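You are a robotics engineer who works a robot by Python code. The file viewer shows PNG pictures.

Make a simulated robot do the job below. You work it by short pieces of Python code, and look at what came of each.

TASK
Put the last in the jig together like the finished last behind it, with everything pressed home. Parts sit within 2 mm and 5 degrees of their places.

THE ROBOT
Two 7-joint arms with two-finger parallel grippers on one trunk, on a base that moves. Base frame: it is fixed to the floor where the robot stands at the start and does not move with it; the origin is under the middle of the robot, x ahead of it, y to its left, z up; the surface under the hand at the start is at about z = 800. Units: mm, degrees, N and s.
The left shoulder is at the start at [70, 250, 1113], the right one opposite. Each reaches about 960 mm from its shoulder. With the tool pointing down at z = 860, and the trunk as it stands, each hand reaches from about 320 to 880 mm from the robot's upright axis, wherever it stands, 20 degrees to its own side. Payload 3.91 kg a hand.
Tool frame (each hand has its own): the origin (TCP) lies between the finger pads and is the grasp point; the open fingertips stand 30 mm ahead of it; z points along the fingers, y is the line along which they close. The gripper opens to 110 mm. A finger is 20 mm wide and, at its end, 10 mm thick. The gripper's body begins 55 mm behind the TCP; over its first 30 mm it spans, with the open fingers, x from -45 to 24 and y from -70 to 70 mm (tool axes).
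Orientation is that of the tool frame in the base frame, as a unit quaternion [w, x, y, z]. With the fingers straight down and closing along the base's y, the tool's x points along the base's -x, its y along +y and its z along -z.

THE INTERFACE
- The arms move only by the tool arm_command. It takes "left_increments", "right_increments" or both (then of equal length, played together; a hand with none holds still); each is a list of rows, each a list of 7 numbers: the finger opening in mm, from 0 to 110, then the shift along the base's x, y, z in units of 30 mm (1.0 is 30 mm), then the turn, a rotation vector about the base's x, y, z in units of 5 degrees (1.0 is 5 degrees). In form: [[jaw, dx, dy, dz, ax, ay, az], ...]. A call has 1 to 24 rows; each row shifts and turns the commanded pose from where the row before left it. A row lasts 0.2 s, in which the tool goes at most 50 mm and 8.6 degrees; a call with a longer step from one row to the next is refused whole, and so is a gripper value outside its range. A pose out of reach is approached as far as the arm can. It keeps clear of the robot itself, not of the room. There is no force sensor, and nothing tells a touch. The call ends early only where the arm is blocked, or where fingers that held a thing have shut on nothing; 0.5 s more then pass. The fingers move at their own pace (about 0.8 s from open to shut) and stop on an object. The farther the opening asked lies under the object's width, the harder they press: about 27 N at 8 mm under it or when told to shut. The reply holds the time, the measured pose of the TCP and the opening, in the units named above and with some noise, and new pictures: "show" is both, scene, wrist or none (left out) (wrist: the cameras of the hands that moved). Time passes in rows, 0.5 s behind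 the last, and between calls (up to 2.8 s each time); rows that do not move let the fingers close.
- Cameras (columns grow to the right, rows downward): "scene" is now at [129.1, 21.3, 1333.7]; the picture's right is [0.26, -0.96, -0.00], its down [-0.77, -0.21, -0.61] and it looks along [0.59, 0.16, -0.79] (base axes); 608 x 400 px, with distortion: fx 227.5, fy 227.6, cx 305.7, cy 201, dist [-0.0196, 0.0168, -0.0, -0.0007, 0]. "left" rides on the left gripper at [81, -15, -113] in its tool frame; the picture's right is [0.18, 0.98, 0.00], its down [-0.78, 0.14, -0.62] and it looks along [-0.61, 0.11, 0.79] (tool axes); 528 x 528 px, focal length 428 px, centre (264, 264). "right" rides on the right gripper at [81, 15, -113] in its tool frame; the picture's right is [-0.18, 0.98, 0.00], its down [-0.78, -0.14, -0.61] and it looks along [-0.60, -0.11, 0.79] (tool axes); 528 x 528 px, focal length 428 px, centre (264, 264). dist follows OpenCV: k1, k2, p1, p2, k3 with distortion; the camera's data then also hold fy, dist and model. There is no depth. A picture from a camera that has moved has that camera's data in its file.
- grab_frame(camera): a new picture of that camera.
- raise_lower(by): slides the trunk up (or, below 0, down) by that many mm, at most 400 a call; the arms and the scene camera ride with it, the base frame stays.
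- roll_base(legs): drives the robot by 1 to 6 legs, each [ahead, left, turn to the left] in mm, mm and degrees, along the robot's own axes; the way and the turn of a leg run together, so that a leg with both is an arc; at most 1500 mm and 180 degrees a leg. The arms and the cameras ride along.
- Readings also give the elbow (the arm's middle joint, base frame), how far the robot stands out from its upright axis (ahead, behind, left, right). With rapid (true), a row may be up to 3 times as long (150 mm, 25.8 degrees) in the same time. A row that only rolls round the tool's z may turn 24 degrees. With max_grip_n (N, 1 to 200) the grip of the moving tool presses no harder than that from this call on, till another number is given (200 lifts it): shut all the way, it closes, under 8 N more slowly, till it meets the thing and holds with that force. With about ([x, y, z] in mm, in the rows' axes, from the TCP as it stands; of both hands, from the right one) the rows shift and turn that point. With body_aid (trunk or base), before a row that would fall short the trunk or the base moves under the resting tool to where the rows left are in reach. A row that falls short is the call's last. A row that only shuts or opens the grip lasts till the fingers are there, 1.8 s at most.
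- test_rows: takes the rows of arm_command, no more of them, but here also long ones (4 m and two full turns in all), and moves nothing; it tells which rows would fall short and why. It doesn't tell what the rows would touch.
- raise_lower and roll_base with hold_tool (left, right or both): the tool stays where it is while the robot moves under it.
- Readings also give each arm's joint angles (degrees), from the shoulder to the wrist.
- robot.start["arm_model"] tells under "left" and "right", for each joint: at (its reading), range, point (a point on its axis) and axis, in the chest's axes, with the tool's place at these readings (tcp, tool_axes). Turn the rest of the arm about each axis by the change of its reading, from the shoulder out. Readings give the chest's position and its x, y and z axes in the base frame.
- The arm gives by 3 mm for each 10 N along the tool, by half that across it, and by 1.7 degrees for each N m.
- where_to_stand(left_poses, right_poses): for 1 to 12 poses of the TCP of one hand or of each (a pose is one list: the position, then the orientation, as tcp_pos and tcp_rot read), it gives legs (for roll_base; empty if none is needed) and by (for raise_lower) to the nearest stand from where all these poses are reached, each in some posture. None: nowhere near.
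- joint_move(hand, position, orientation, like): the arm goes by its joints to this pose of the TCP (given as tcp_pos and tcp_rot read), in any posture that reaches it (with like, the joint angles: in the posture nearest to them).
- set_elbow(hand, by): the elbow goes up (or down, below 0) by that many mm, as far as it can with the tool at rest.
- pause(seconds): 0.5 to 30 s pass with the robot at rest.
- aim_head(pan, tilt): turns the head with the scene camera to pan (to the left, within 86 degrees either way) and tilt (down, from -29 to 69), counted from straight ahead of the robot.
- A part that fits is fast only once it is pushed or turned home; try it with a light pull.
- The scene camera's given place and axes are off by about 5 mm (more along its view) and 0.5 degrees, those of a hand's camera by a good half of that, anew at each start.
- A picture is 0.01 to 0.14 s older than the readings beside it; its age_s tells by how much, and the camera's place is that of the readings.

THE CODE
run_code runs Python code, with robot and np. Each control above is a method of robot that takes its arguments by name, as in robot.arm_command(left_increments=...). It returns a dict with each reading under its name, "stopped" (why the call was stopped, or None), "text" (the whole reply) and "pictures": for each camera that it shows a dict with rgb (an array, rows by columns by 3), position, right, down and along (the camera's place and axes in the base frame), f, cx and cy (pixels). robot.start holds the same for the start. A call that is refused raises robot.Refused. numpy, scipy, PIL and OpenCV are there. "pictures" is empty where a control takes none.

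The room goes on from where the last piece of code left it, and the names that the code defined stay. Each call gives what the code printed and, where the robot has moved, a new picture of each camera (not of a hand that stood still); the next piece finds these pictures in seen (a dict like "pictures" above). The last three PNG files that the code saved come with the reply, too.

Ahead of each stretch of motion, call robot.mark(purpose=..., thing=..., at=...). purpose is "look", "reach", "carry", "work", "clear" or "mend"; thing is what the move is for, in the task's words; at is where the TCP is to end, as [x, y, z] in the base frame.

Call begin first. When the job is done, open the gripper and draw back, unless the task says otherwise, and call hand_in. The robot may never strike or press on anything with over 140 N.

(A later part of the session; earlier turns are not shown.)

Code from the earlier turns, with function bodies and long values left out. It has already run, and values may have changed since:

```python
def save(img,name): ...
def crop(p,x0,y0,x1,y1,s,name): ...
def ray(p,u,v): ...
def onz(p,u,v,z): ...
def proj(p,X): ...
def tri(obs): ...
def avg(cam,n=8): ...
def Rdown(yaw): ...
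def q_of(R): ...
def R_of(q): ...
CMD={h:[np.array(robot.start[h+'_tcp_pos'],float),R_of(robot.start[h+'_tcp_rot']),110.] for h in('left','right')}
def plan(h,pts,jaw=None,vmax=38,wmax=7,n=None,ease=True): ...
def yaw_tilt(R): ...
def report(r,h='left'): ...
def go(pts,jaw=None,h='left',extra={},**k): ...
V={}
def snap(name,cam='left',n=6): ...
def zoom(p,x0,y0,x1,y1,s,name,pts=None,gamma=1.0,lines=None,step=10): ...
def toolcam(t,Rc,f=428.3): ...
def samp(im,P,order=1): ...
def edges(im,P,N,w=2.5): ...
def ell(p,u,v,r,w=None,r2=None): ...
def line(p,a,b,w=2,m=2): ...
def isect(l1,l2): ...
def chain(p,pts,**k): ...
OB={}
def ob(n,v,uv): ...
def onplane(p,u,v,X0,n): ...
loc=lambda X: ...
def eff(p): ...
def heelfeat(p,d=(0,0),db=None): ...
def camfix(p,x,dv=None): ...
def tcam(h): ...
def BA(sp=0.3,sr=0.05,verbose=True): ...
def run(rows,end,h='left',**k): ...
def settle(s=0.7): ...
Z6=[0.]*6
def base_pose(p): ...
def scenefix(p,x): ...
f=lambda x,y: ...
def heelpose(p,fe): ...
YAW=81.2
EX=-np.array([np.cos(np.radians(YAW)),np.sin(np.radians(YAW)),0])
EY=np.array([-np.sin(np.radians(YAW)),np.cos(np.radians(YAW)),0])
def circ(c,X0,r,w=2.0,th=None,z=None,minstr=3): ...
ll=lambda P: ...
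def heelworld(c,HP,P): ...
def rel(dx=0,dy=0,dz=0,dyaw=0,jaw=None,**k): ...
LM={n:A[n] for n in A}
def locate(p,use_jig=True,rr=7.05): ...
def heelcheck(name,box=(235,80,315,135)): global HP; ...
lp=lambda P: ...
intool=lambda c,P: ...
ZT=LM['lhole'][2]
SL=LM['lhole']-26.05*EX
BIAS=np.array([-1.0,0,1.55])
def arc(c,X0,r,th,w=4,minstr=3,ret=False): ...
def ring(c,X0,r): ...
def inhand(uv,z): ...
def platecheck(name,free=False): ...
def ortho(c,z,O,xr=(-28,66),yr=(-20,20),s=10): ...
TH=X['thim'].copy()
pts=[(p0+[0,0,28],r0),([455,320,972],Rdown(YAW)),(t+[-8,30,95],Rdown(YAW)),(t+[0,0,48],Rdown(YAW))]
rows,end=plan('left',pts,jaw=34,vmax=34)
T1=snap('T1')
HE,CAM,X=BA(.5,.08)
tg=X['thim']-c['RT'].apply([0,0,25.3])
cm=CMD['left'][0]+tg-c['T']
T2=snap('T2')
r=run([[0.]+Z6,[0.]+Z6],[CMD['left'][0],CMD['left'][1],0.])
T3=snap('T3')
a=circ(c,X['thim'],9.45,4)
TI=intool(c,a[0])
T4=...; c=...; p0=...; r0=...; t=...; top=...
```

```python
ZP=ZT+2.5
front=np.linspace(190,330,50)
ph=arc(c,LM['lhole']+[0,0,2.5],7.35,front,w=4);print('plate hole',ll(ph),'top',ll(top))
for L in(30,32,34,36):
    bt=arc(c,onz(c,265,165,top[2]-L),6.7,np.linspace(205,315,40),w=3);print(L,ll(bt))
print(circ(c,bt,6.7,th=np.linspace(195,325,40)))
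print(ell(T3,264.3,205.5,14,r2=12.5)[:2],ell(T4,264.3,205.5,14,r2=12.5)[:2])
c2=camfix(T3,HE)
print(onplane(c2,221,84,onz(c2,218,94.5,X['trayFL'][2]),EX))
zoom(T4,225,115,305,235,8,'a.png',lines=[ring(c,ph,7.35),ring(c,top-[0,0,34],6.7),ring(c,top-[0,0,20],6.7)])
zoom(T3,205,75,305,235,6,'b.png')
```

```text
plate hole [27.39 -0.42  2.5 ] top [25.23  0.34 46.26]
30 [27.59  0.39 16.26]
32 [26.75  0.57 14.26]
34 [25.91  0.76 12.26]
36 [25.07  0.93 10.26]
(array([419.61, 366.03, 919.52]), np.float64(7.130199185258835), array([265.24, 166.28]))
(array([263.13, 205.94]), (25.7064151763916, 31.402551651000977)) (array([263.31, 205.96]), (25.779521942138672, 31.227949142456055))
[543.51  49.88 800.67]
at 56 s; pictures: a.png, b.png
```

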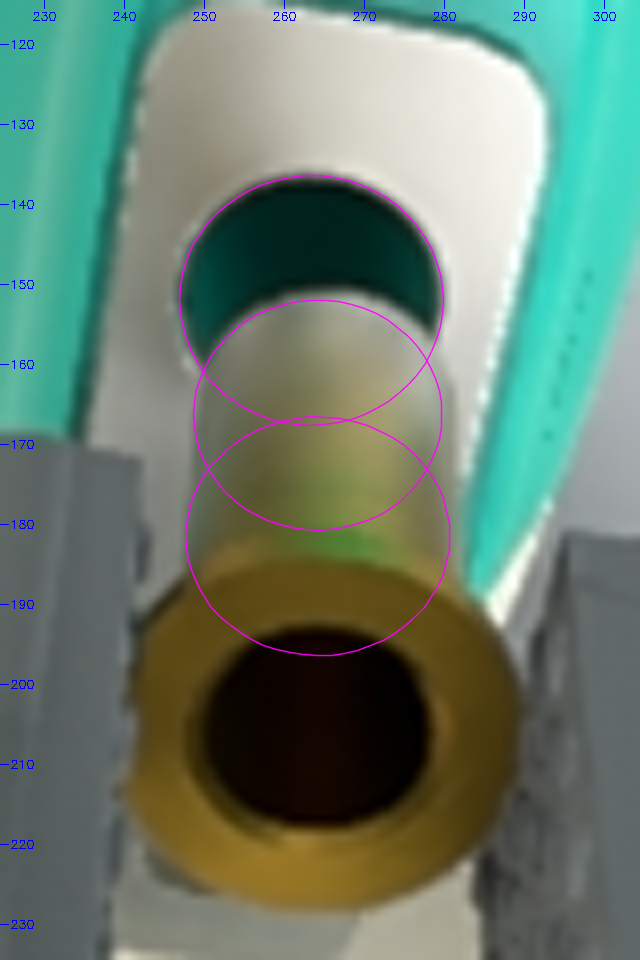

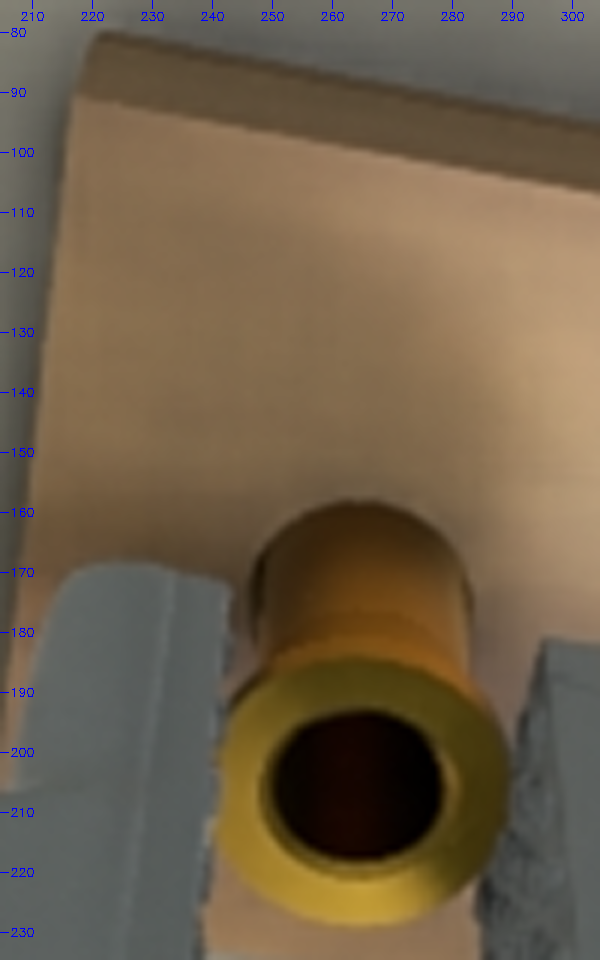

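```python
FOOT=intool(c,arc(c,onz(c,265,165,top[2]-34.5),6.75,np.linspace(205,315,40),w=3));print(FOOT)
rel(1.6,-0.95,-7,vmax=4);settle()
def thcheck(name):
    p=snap(name);c=camfix(p,HE);ft=c['T']+c['RT'].apply(FOOT);top=c['T']+c['RT'].apply(TI)
    ph=arc(c,np.r_[ft[:2],ZP],7.35,np.linspace(205,315,40),w=2.5);print('plate hole',ll(ph),'foot',ll(ft),'top',ll(top))
    zoom(p,225,115,305,235,8,'a.png',lines=[ring(c,ph,7.35)]);zoom(p,225,115,305,235,8,'b.png');return c
c=thcheck('T5')
```

```text
[-0.36  0.43 59.75]
left t 57.0 stopped None pos [420.7 362.8 973.5] ypr [81.4  -0.05  0.41] gap 17.9 | cmd [421.86 361.92 972.71] meas-cmd [-1.16  0.88  0.79] rot err [0.11 0.4  0.2 ]
left t 57.7 stopped None pos [420.7 362.8 973.6] ypr [81.4  -0.05  0.41] gap 17.9 | cmd [421.86 361.92 972.71] meas-cmd [-1.16  0.88  0.89] rot err [0.11 0.4  0.2 ]
plate hole [27.92 -0.34  2.5 ] foot [27.51 -0.71  4.64] top [27.1  -1.22 39.14]
at 58 s; pictures: scene, left, a.png, b.png
```

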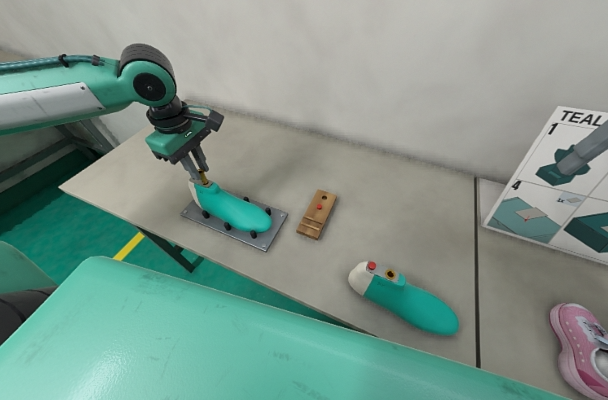

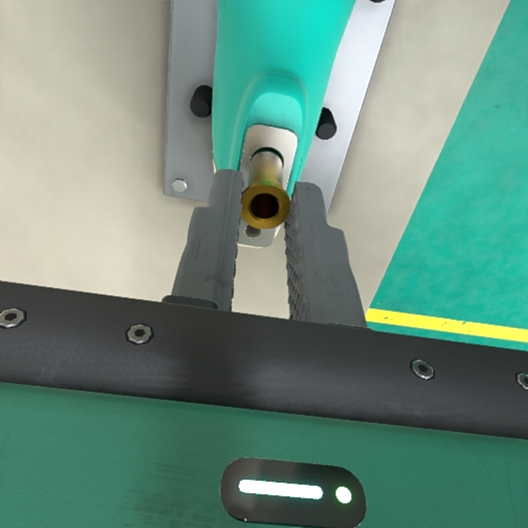

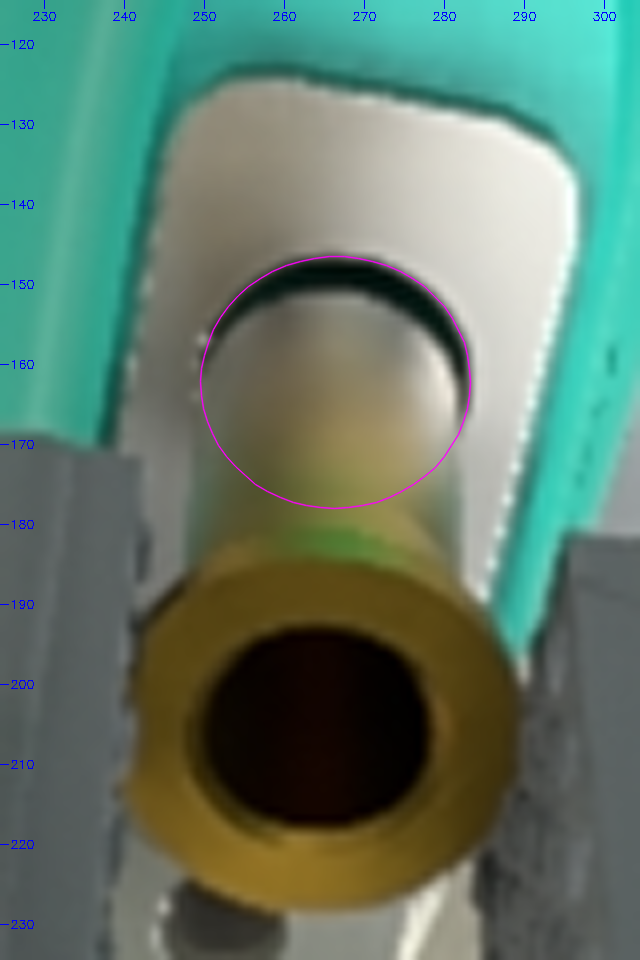

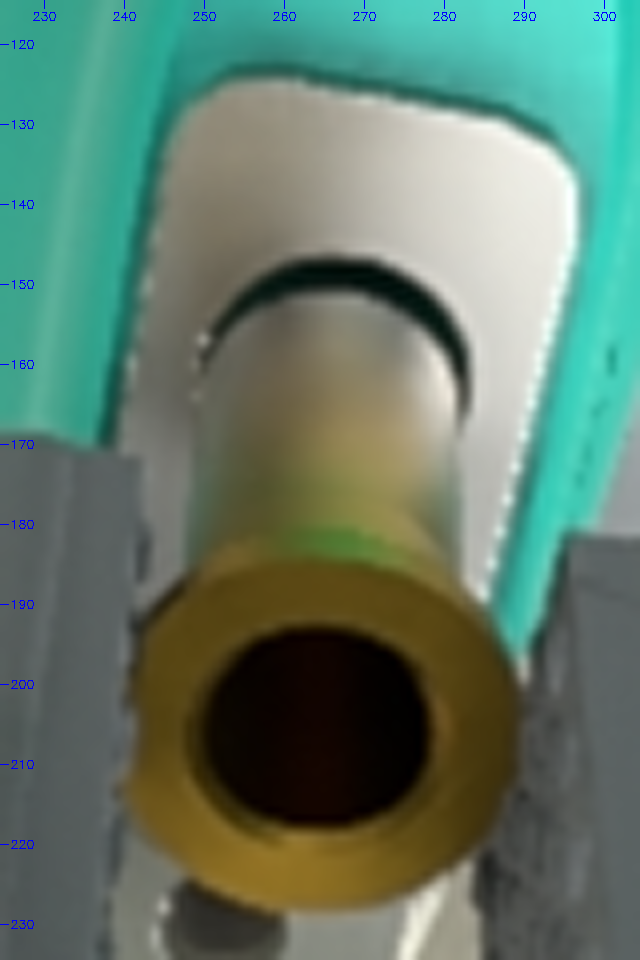

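```python
robot.mark(purpose='work',thing='brass thimble',at=[421,363,943])
p0,r0,_=CMD['left'];d=0.25*EX+0.35*EY
go([(p0+d+[0,0,-1],r0),(p0+d+[0,0,-8.5],r0)],vmax=2.5)
c=thcheck('T6');print(ell(V['T6'],264.3,205.5,14,r2=12.5)[:2])
```

```text
left t 59.0 stopped None pos [420.8 362.1 965.6] ypr [81.4  -0.05  0.41] gap 17.9 | cmd [421.47 361.72 964.21] meas-cmd [-0.67  0.38  1.39] rot err [0.11 0.4  0.2 ]
plate hole [27.93 -0.18  2.5 ] foot [27.63 -0.11 -3.78] top [27.24 -0.62 30.72]
(array([263.21, 206.04]), (26.0134220123291, 31.351356506347656))
at 59 s; pictures: scene, left, a.png, b.png
```

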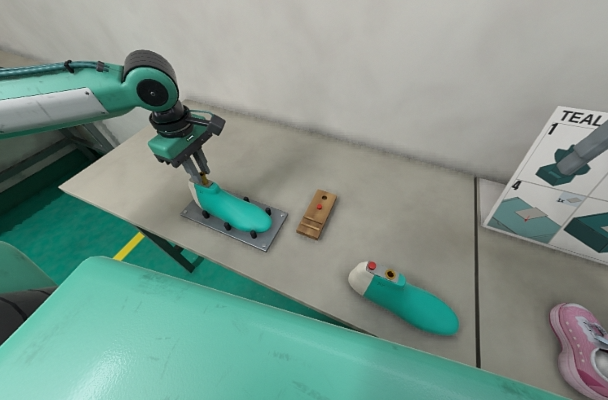

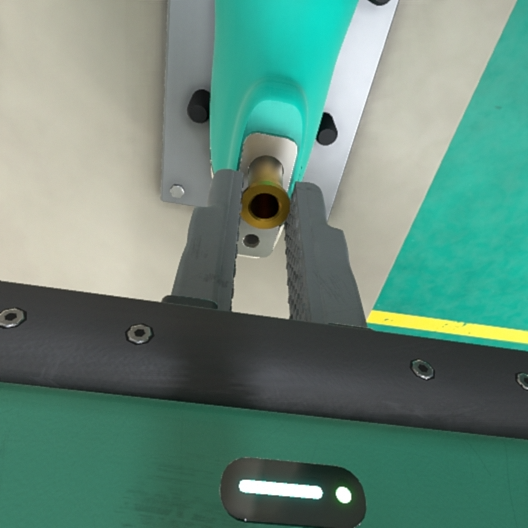

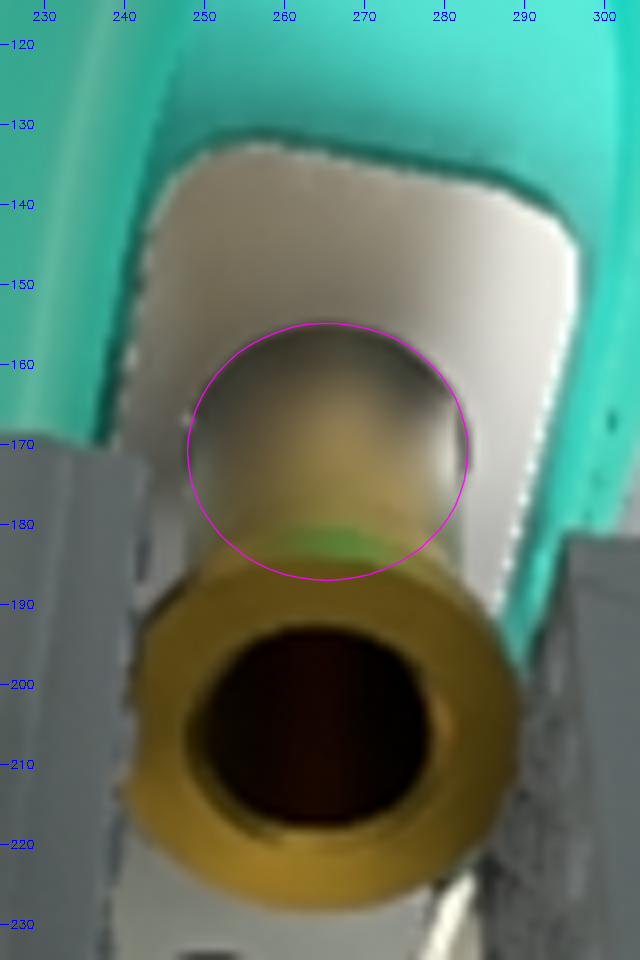

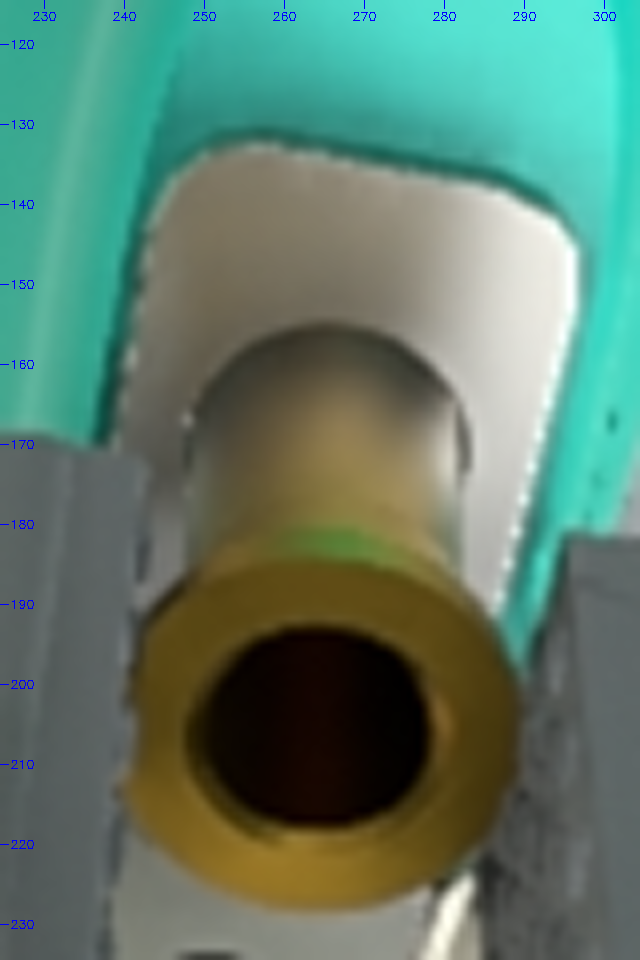

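```python
rel(0.3,0.35,-22.6,vmax=5);settle(0.5)
p=snap('T7');c=camfix(p,HE);top=c['T']+c['RT'].apply(TI);print(ll(top),ell(p,264.3,205.5,14,r2=12.5)[:2])
sh=circ(c,np.r_[(top-36*EX)[:2],ZP],3.8,4);print(sh,ll(sh[0]))
zoom(p,210,130,325,305,6,'a.png',lines=[ring(c,sh[0],sh[1])])
```

```text
left t 60.5 stopped None pos [420.6 362.  944.2] ypr [81.4  -0.05  0.41] gap 17.9 | cmd [421.08 361.48 941.61] meas-cmd [-0.48  0.52  2.59] rot err [0.11 0.4  0.2 ]
left t 61.0 stopped None pos [420.6 362.  944.1] ypr [81.4  -0.06  0.25] gap 17.9 | cmd [421.08 361.48 941.61] meas-cmd [-0.48  0.52  2.49] rot err [0.1  0.24 0.2 ]
[27.69 -0.81  8.8 ] (array([263.19, 206.03]), (25.96228790283203, 31.360984802246094))
(array([426.31, 397.65, 911.76]), np.float64(3.806113727584472), array([249.02, 269.59])) [-7.68 -0.87  2.5 ]
at 61 s; pictures: scene, left, a.png
```

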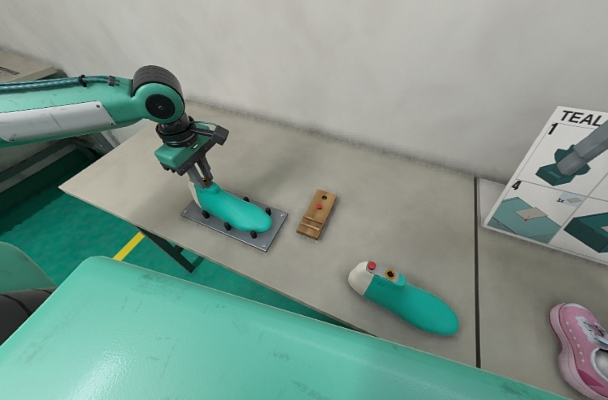

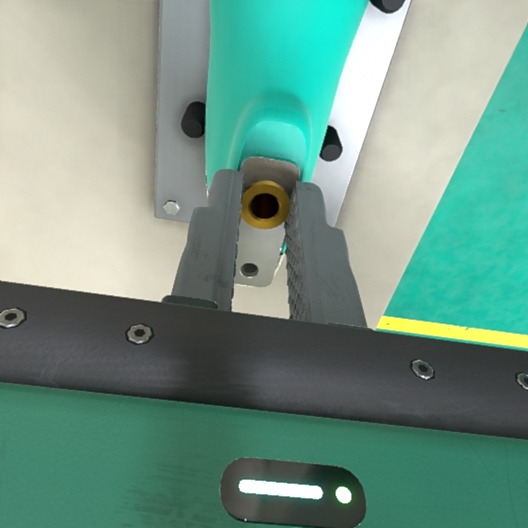

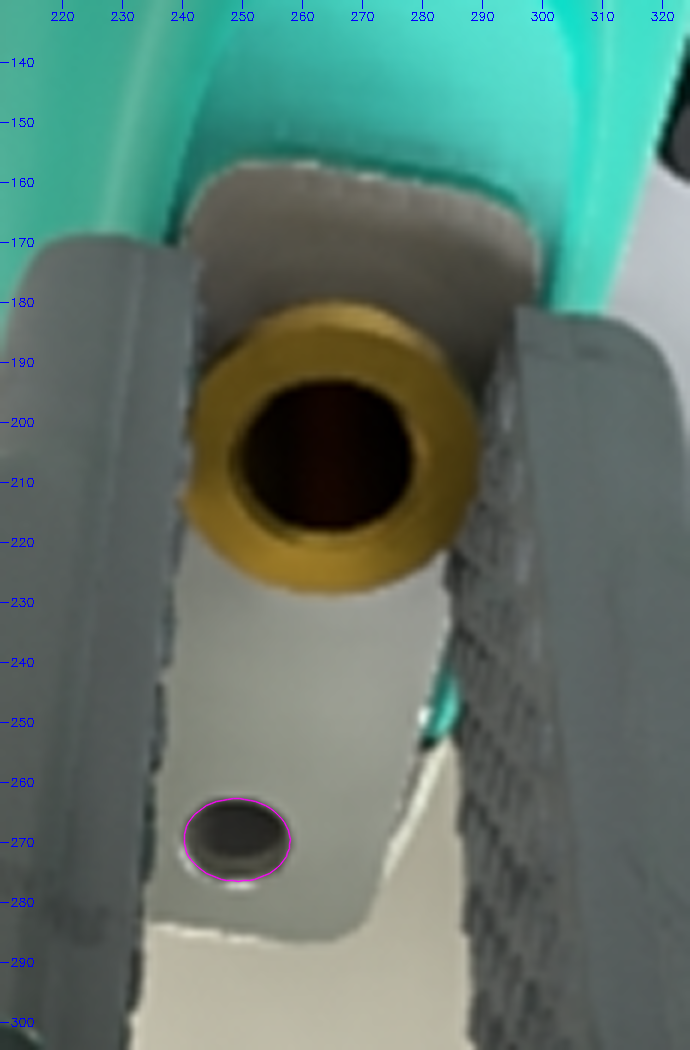

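```python
p0,r0,_=CMD['left'];TP=p0.copy()
CMD['left'][2]=27.
rows,end=plan('left',[(p0+[0,0,9]-0.6*EX+0.2*EY,r0)])
run([[27.]+Z6]+rows,end)
p=snap('T8');c=camfix(p,HE)
def flange(c):
    sh=circ(c,SL-8*EX-.7*EY+[0,0,2.5],3.8,5)[0];out=[]
    for z in(5,8):
        a=circ(c,np.r_[(sh+36*EX)[:2],ZT+6.7] ,9.5,4,th=np.linspace(-20,185,60));uv=a[2];out.append(ll(onz(c,*uv,ZT+z)))
    x0=ll(sh)[0]+35.75;z=5+3*(x0-out[0][0])/(out[1][0]-out[0][0]);print('small hole',ll(sh),'flange',out,'r',a[1],'=> height of top',z);return sh,a
sh,a=flange(c)
zoom(p,210,120,325,295,6,'a.png',lines=[ring(c,sh,3.8),ring(c,a[0],a[1])])
```

```text
left t 62.1 stopped None pos [419.7 363.  952.9] ypr [81.4  -0.05  0.41] gap 26.9 | cmd [420.98 362.1  950.61] meas-cmd [-1.28  0.9   2.29] rot err [0.11 0.4  0.2 ]
small hole [-8.43 -0.67  2.5 ] flange [array([26.47, -0.28,  5.  ]), array([28.07, -0.58,  8.  ])] r 9.372185000015936 => height of top 6.59918003520732
at 62 s; pictures: scene, left, a.png
```

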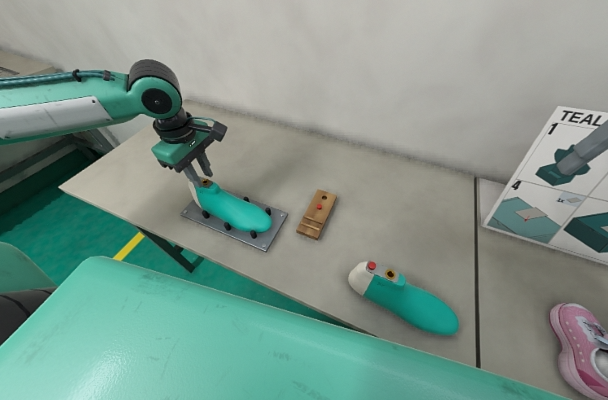

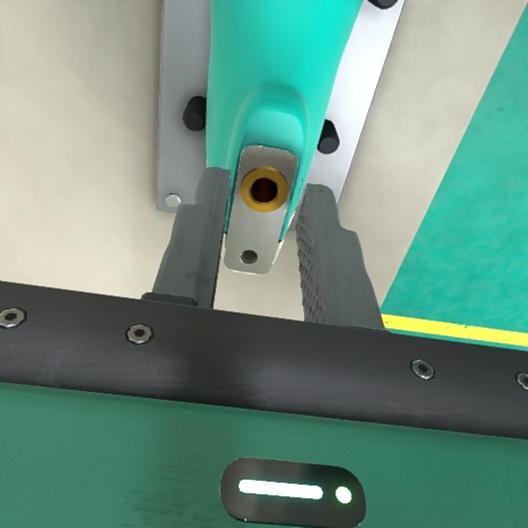

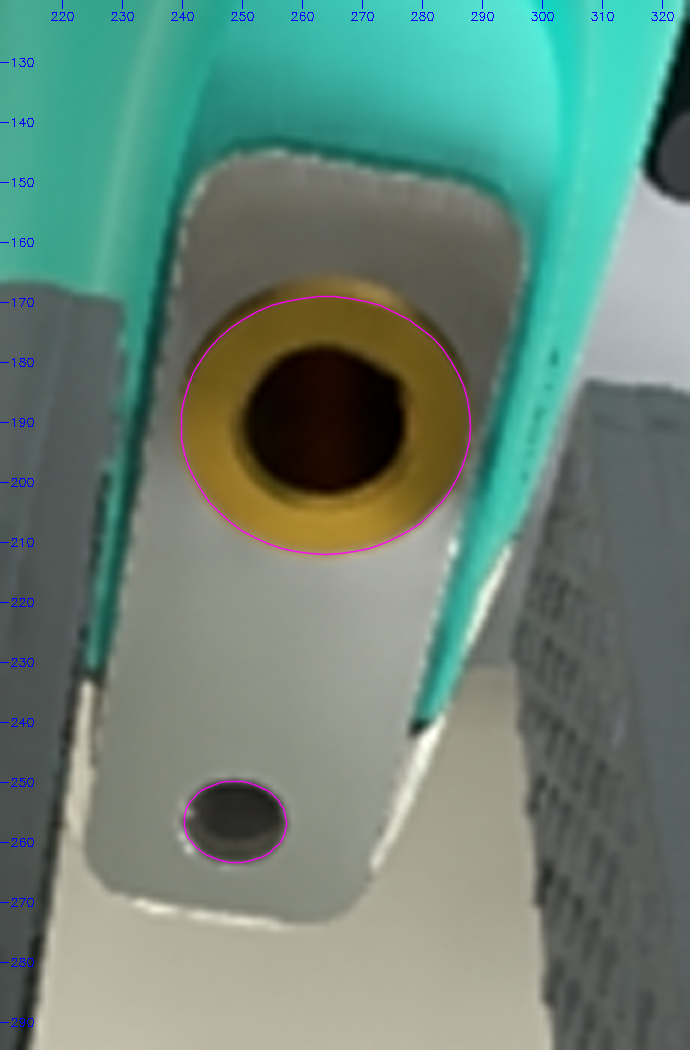

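```python
robot.mark(purpose='work',thing='brass thimble',at=[421,362,944])
CMD['left'][2]=0.
p0,r0,_=CMD['left'];TUP=p0.copy()
rows,end=plan('left',[(p0+[0,0,-21],r0)],vmax=4.5)
run([[0.]+Z6]+rows,end)
p=snap('T9');zoom(p,210,120,325,295,6,'a.png')
for v in('T7','T8','T9'):
    pp=V[v];y0={'T7':158,'T8':146.5,'T9':158}[v];l=line(pp,(254,y0-1.8),(286,y0+2.3),w=4);print(v,l[0][1]+(270-l[0][0])*l[1][1]/l[1][0])
```

```text
left t 63.9 stopped None pos [418.9 362.1 946. ] ypr [81.4  -0.34 -0.14] gap 0.0 | cmd [420.98 362.1  929.61] meas-cmd [-2.08 -0.   16.39] rot err [ 0.31 -0.19  0.2 ]
T7 158.00491135341366
T8 147.03219490491082
T9 155.01504346092958
at 64 s; pictures: scene, left, a.png
```

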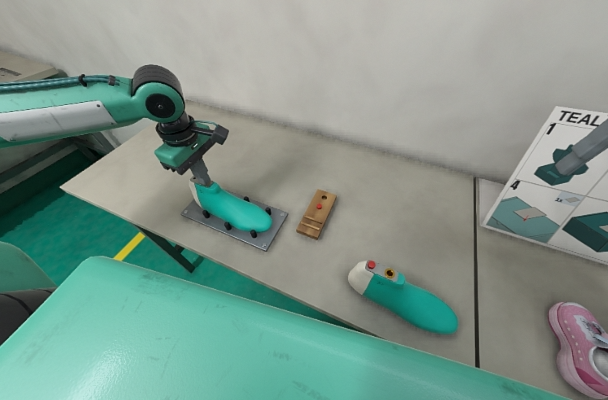

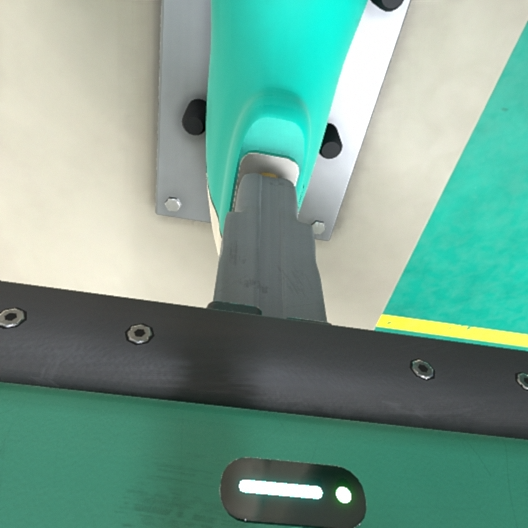

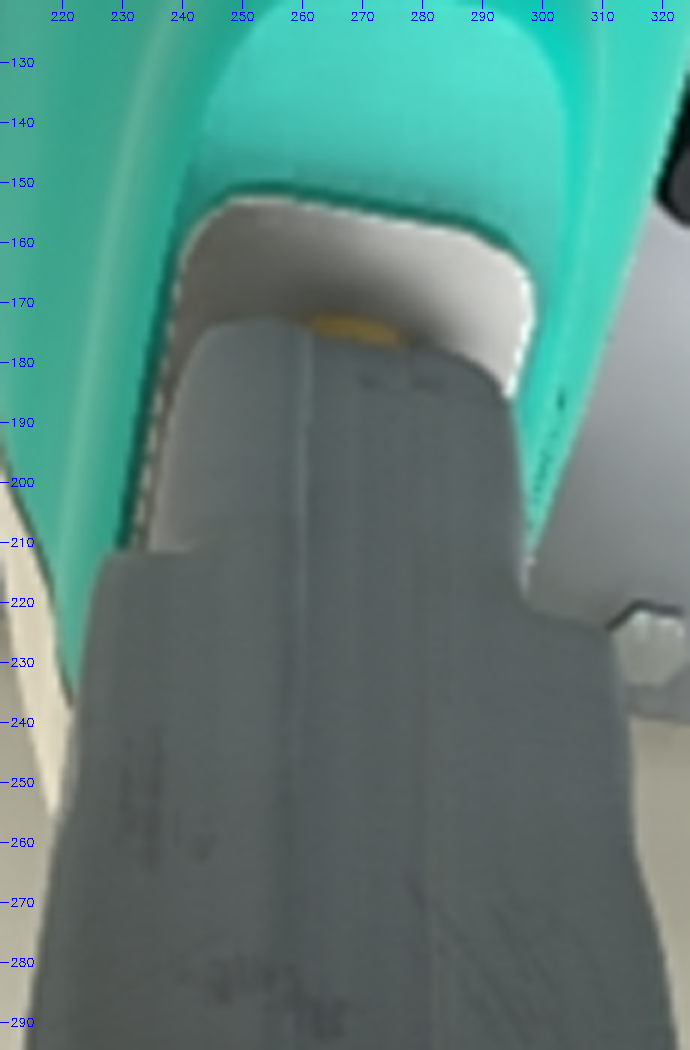

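```python
rows,end=plan('left',[(TUP+[0,0,-4.5],r0)],n=2,ease=False);end[2]=27.
run(rows+[[0.]+Z6,[27.]+Z6],end)
p=snap('T10');c=camfix(p,HE);sh,a=flange(c)
zoom(p,210,120,325,295,6,'a.png',lines=[ring(c,sh,3.8),ring(c,a[0],a[1])]);zoom(p,230,140,305,230,12,'b.png')
print('fingertip height',ll(c['T']+c['RT'].apply([0,0,29.8])))
```

```text
left t 65.0 stopped None pos [419.5 361.2 948.4] ypr [81.4  -0.32  0.02] gap 26.9 | cmd [420.98 362.1  946.11] meas-cmd [-1.48 -0.9   2.29] rot err [ 0.32 -0.02  0.2 ]
small hole [-8.4  -0.38  2.5 ] flange [array([27.3 , -0.05,  5.  ]), array([28.96, -0.35,  8.  ])] r 9.376511951374633 => height of top 5.097122388839603
fingertip height [28.61 -0.14  9.34]
at 65 s; pictures: scene, left, a.png, b.png
```

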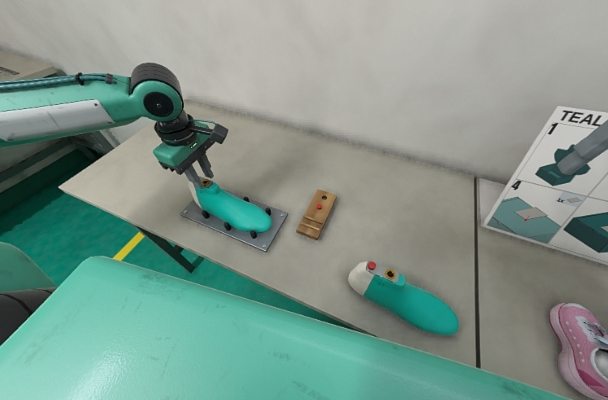

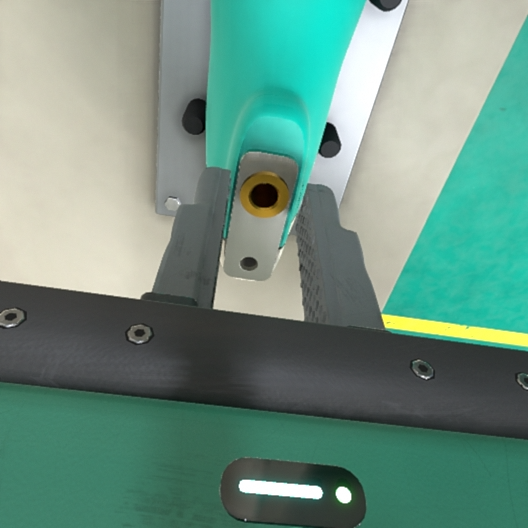

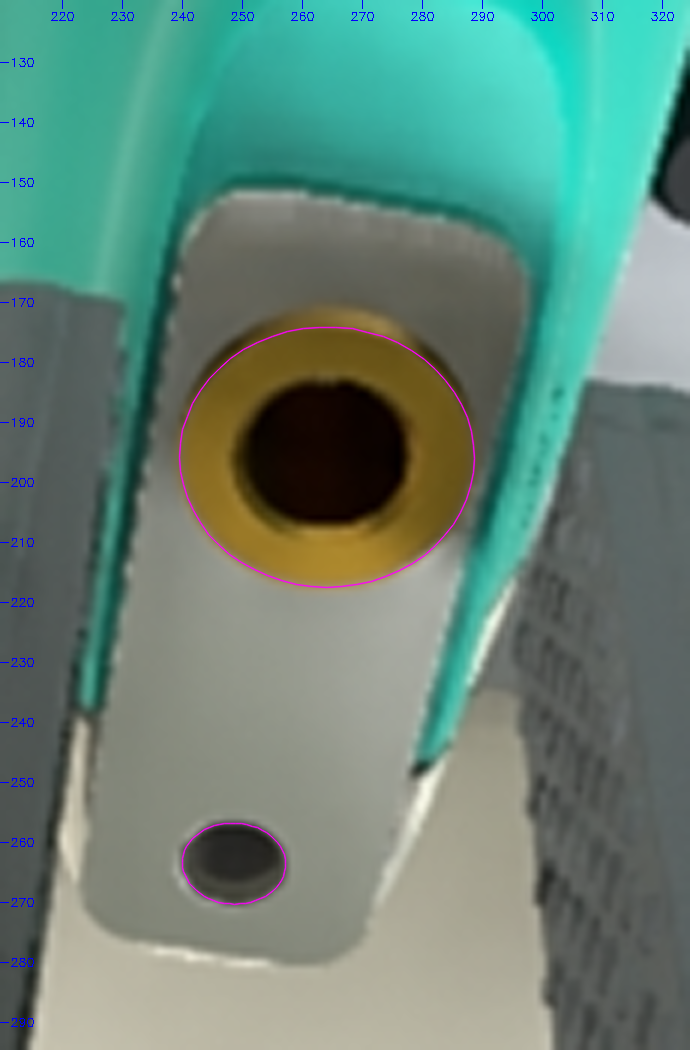

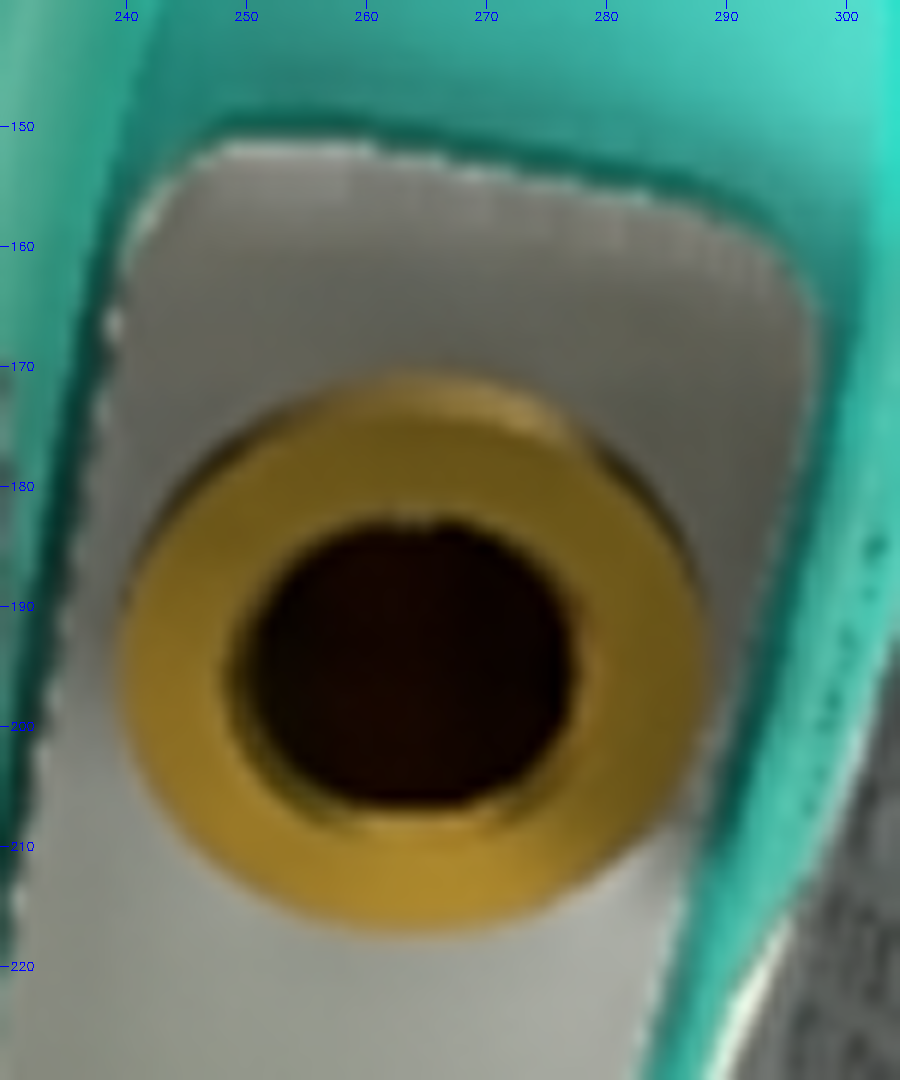

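```python
PN=X['pin'].copy()
robot.mark(purpose='reach',thing='red pin',at=(PN+[0,0,25]).tolist())
p0,r0,_=CMD['left'];t=PN-BIAS
go([(p0+[0,0,20],r0),([440,300,968],r0),(t+[-6,30,95],r0),(t+[0,0,45],r0)],vmax=34);settle()
N1=snap('N1');c=camfix(N1,HE)
a=circ(c,PN,6.4,4);print(a,intool(c,a[0]))
lo=arc(c,a[0]-[0,0,8],6.5,np.linspace(205,315,40),w=3);print('lower rim',lo-a[0],(lo-a[0])@EX)
zoom(N1,220,130,320,230,9,'a.png',lines=[ring(c,a[0],a[1]),ring(c,a[0]-[0,0,8],6.5)])
```

```text
left t 67.9 stopped None pos [485.6  86.2 870.3] ypr [81.4  -0.32  0.02] gap 26.9 | cmd [487.08  87.62 868.13] meas-cmd [-1.48 -1.42  2.17] rot err [ 0.32 -0.02  0.2 ]
left t 68.6 stopped None pos [485.   86.3 871.2] ypr [81.4  -0.32  0.02] gap 26.9 | cmd [487.08  87.62 868.13] meas-cmd [-2.08 -1.32  3.07] rot err [ 0.32 -0.02  0.2 ]
(array([485.92,  88.86, 824.68]), np.float64(6.624241044774681), array([264.65, 183.54])) [-1.73  0.37 45.7 ]
lower rim [-0.02 -0.43 -8.  ] 0.424199424794319
at 69 s; pictures: scene, left, a.png
```

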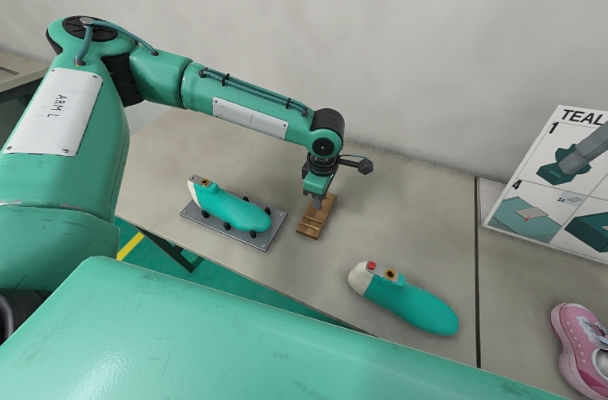

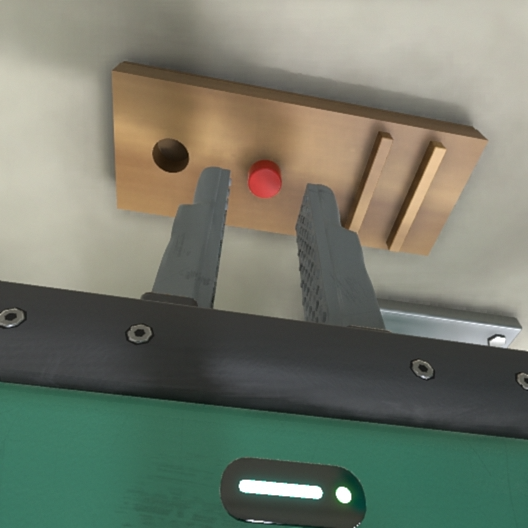

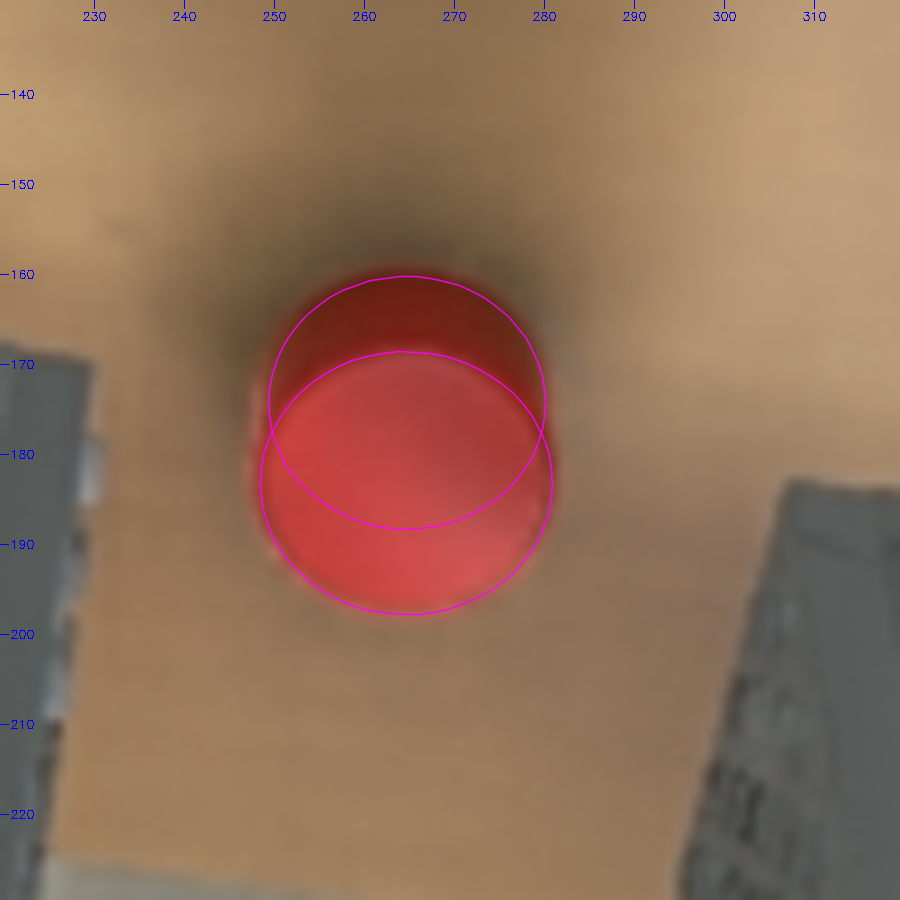

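```python
tg=a[0]-c['RT'].apply([0.2,0,24.7]);cm=CMD['left'][0]+tg-c['T']
go([(cm,CMD['left'][1])],jaw=23,vmax=12)
N2=snap('N2');c=camfix(N2,HE);a=circ(c,a[0],6.6,4);NI=intool(c,a[0]);print(a,NI)
zoom(N2,210,140,320,250,8,'a.png',lines=[ring(c,a[0],a[1])])
if abs(NI[1])<.8 and abs(NI[0])<2 and 23<NI[2]<26:
    r=run([[0.]+Z6,[0.]+Z6],[CMD['left'][0],CMD['left'][1],0.])
    N3=snap('N3');c=camfix(N3,HE);a=circ(c,a[0],6.6,4);NI=intool(c,a[0]);print(a,NI)
    zoom(N3,210,140,320,250,8,'b.png',lines=[ring(c,a[0],a[1])])
```

```text
left t 70.2 stopped None pos [485.6  91.6 849.1] ypr [81.4  -0.32  0.02] gap 23.0 | cmd [487.01  89.71 847.14] meas-cmd [-1.41  1.89  1.96] rot err [ 0.32 -0.02  0.2 ]
(array([486.01,  88.43, 824.68]), np.float64(6.553037520806051), array([265.45, 201.93])) [ 2.26  0.01 23.81]
at 70 s; pictures: scene, left, a.png
```

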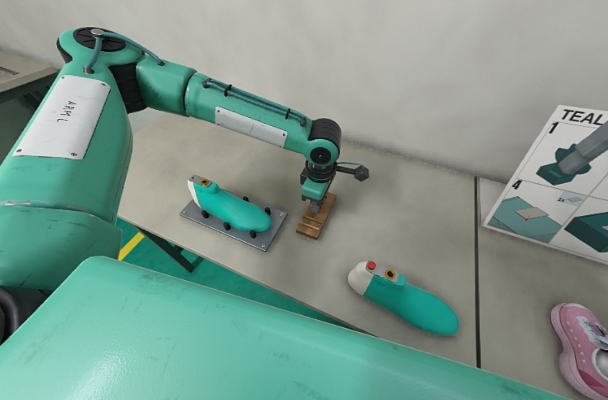

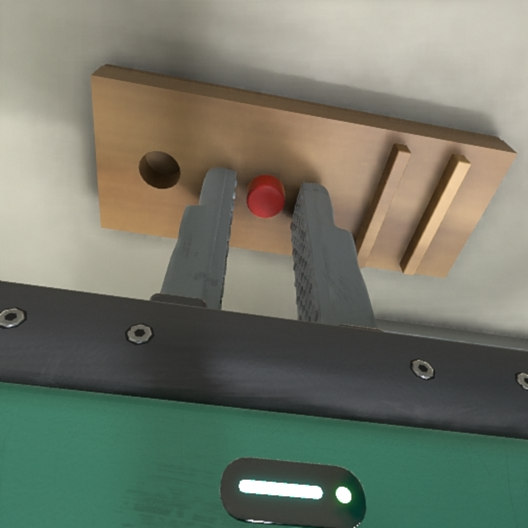

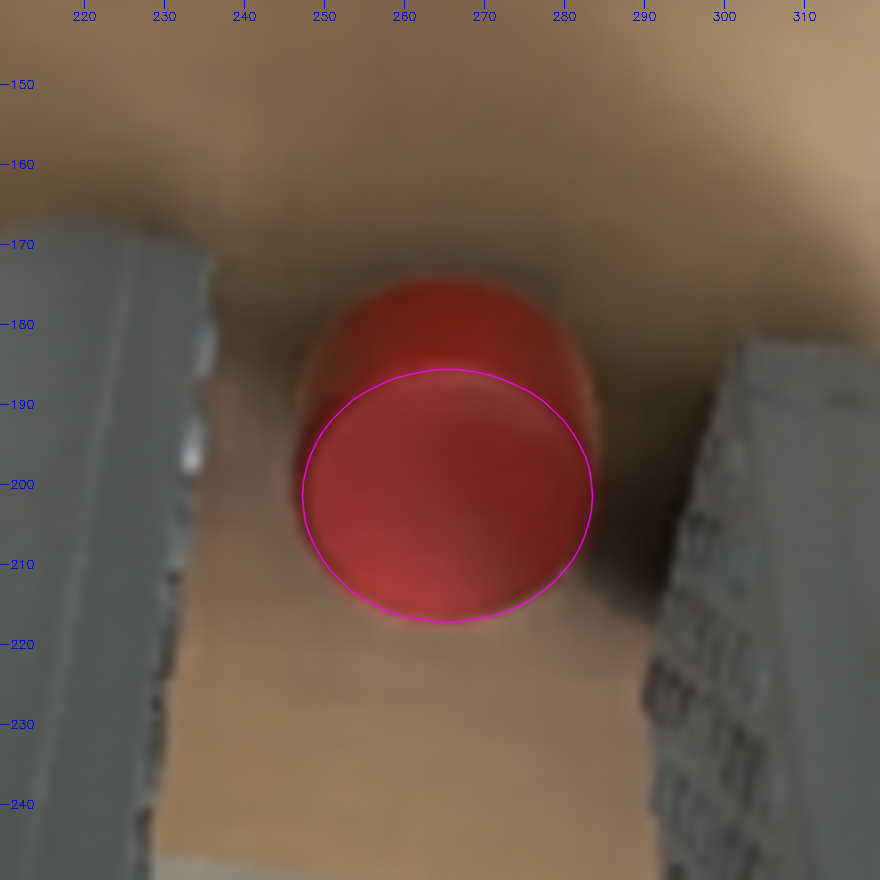

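```python
r=run([[0.]+Z6,[0.]+Z6],[CMD['left'][0],CMD['left'][1],0.])
N3=snap('N3');c=camfix(N3,HE);a=circ(c,a[0],6.6,4);NI=intool(c,a[0]);print(a,NI)
zoom(N3,210,140,320,250,8,'b.png',lines=[ring(c,a[0],a[1])])
if 10<r['left_finger_gap']<16:
    t=SL-(8.6+NI[0])*EX-0.6*EY-BIAS
    robot.mark(purpose='carry',thing='red pin',at=(t+[0,0,36]).tolist())
    p0,r0,_=CMD['left']
    go([(p0+[0,0,32],r0),([475,135,945],r0),(t+[5,-30,88],r0),(t+[0,0,58],r0)],vmax=28);settle()
    N4=snap('N4');c=camfix(N4,HE)
    top=c['T']+c['RT'].apply(NI);print(ll(top))
    zoom(N4,210,50,330,230,5,'a.png',lines=[ring(c,top,6.6),ring(c,SL-8.4*EX-.6*EY+[0,0,2.5],3.8)])
    zoom(N4,235,135,295,225,11,'c.png',gamma=.7)
```

```text
left t 71.0 stopped None pos [485.2  91.5 849.4] ypr [81.4  -0.24  0.1 ] gap 12.6 | cmd [487.01  89.71 847.14] meas-cmd [-1.81  1.79  2.26] rot err [0.25 0.06 0.2 ]
(array([485.62,  88.75, 824.68]), np.float64(6.496730520544428), array([265.88, 202.22])) [ 1.89  0.23 24.32]
left t 75.2 stopped None pos [425.9 400.3 966.4] ypr [81.49 -0.06  0.25] gap 12.6 | cmd [427.47 400.46 965.71] meas-cmd [-1.57 -0.16  0.69] rot err [0.1  0.24 0.29]
left t 75.9 stopped None pos [425.9 400.2 966.3] ypr [81.49 -0.06  0.25] gap 12.6 | cmd [427.47 400.46 965.71] meas-cmd [-1.57 -0.26  0.59] rot err [0.1  0.24 0.29]
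[-8.75 -0.4  32.82]
at 76 s; pictures: scene, left, b.png, a.png, c.png
```

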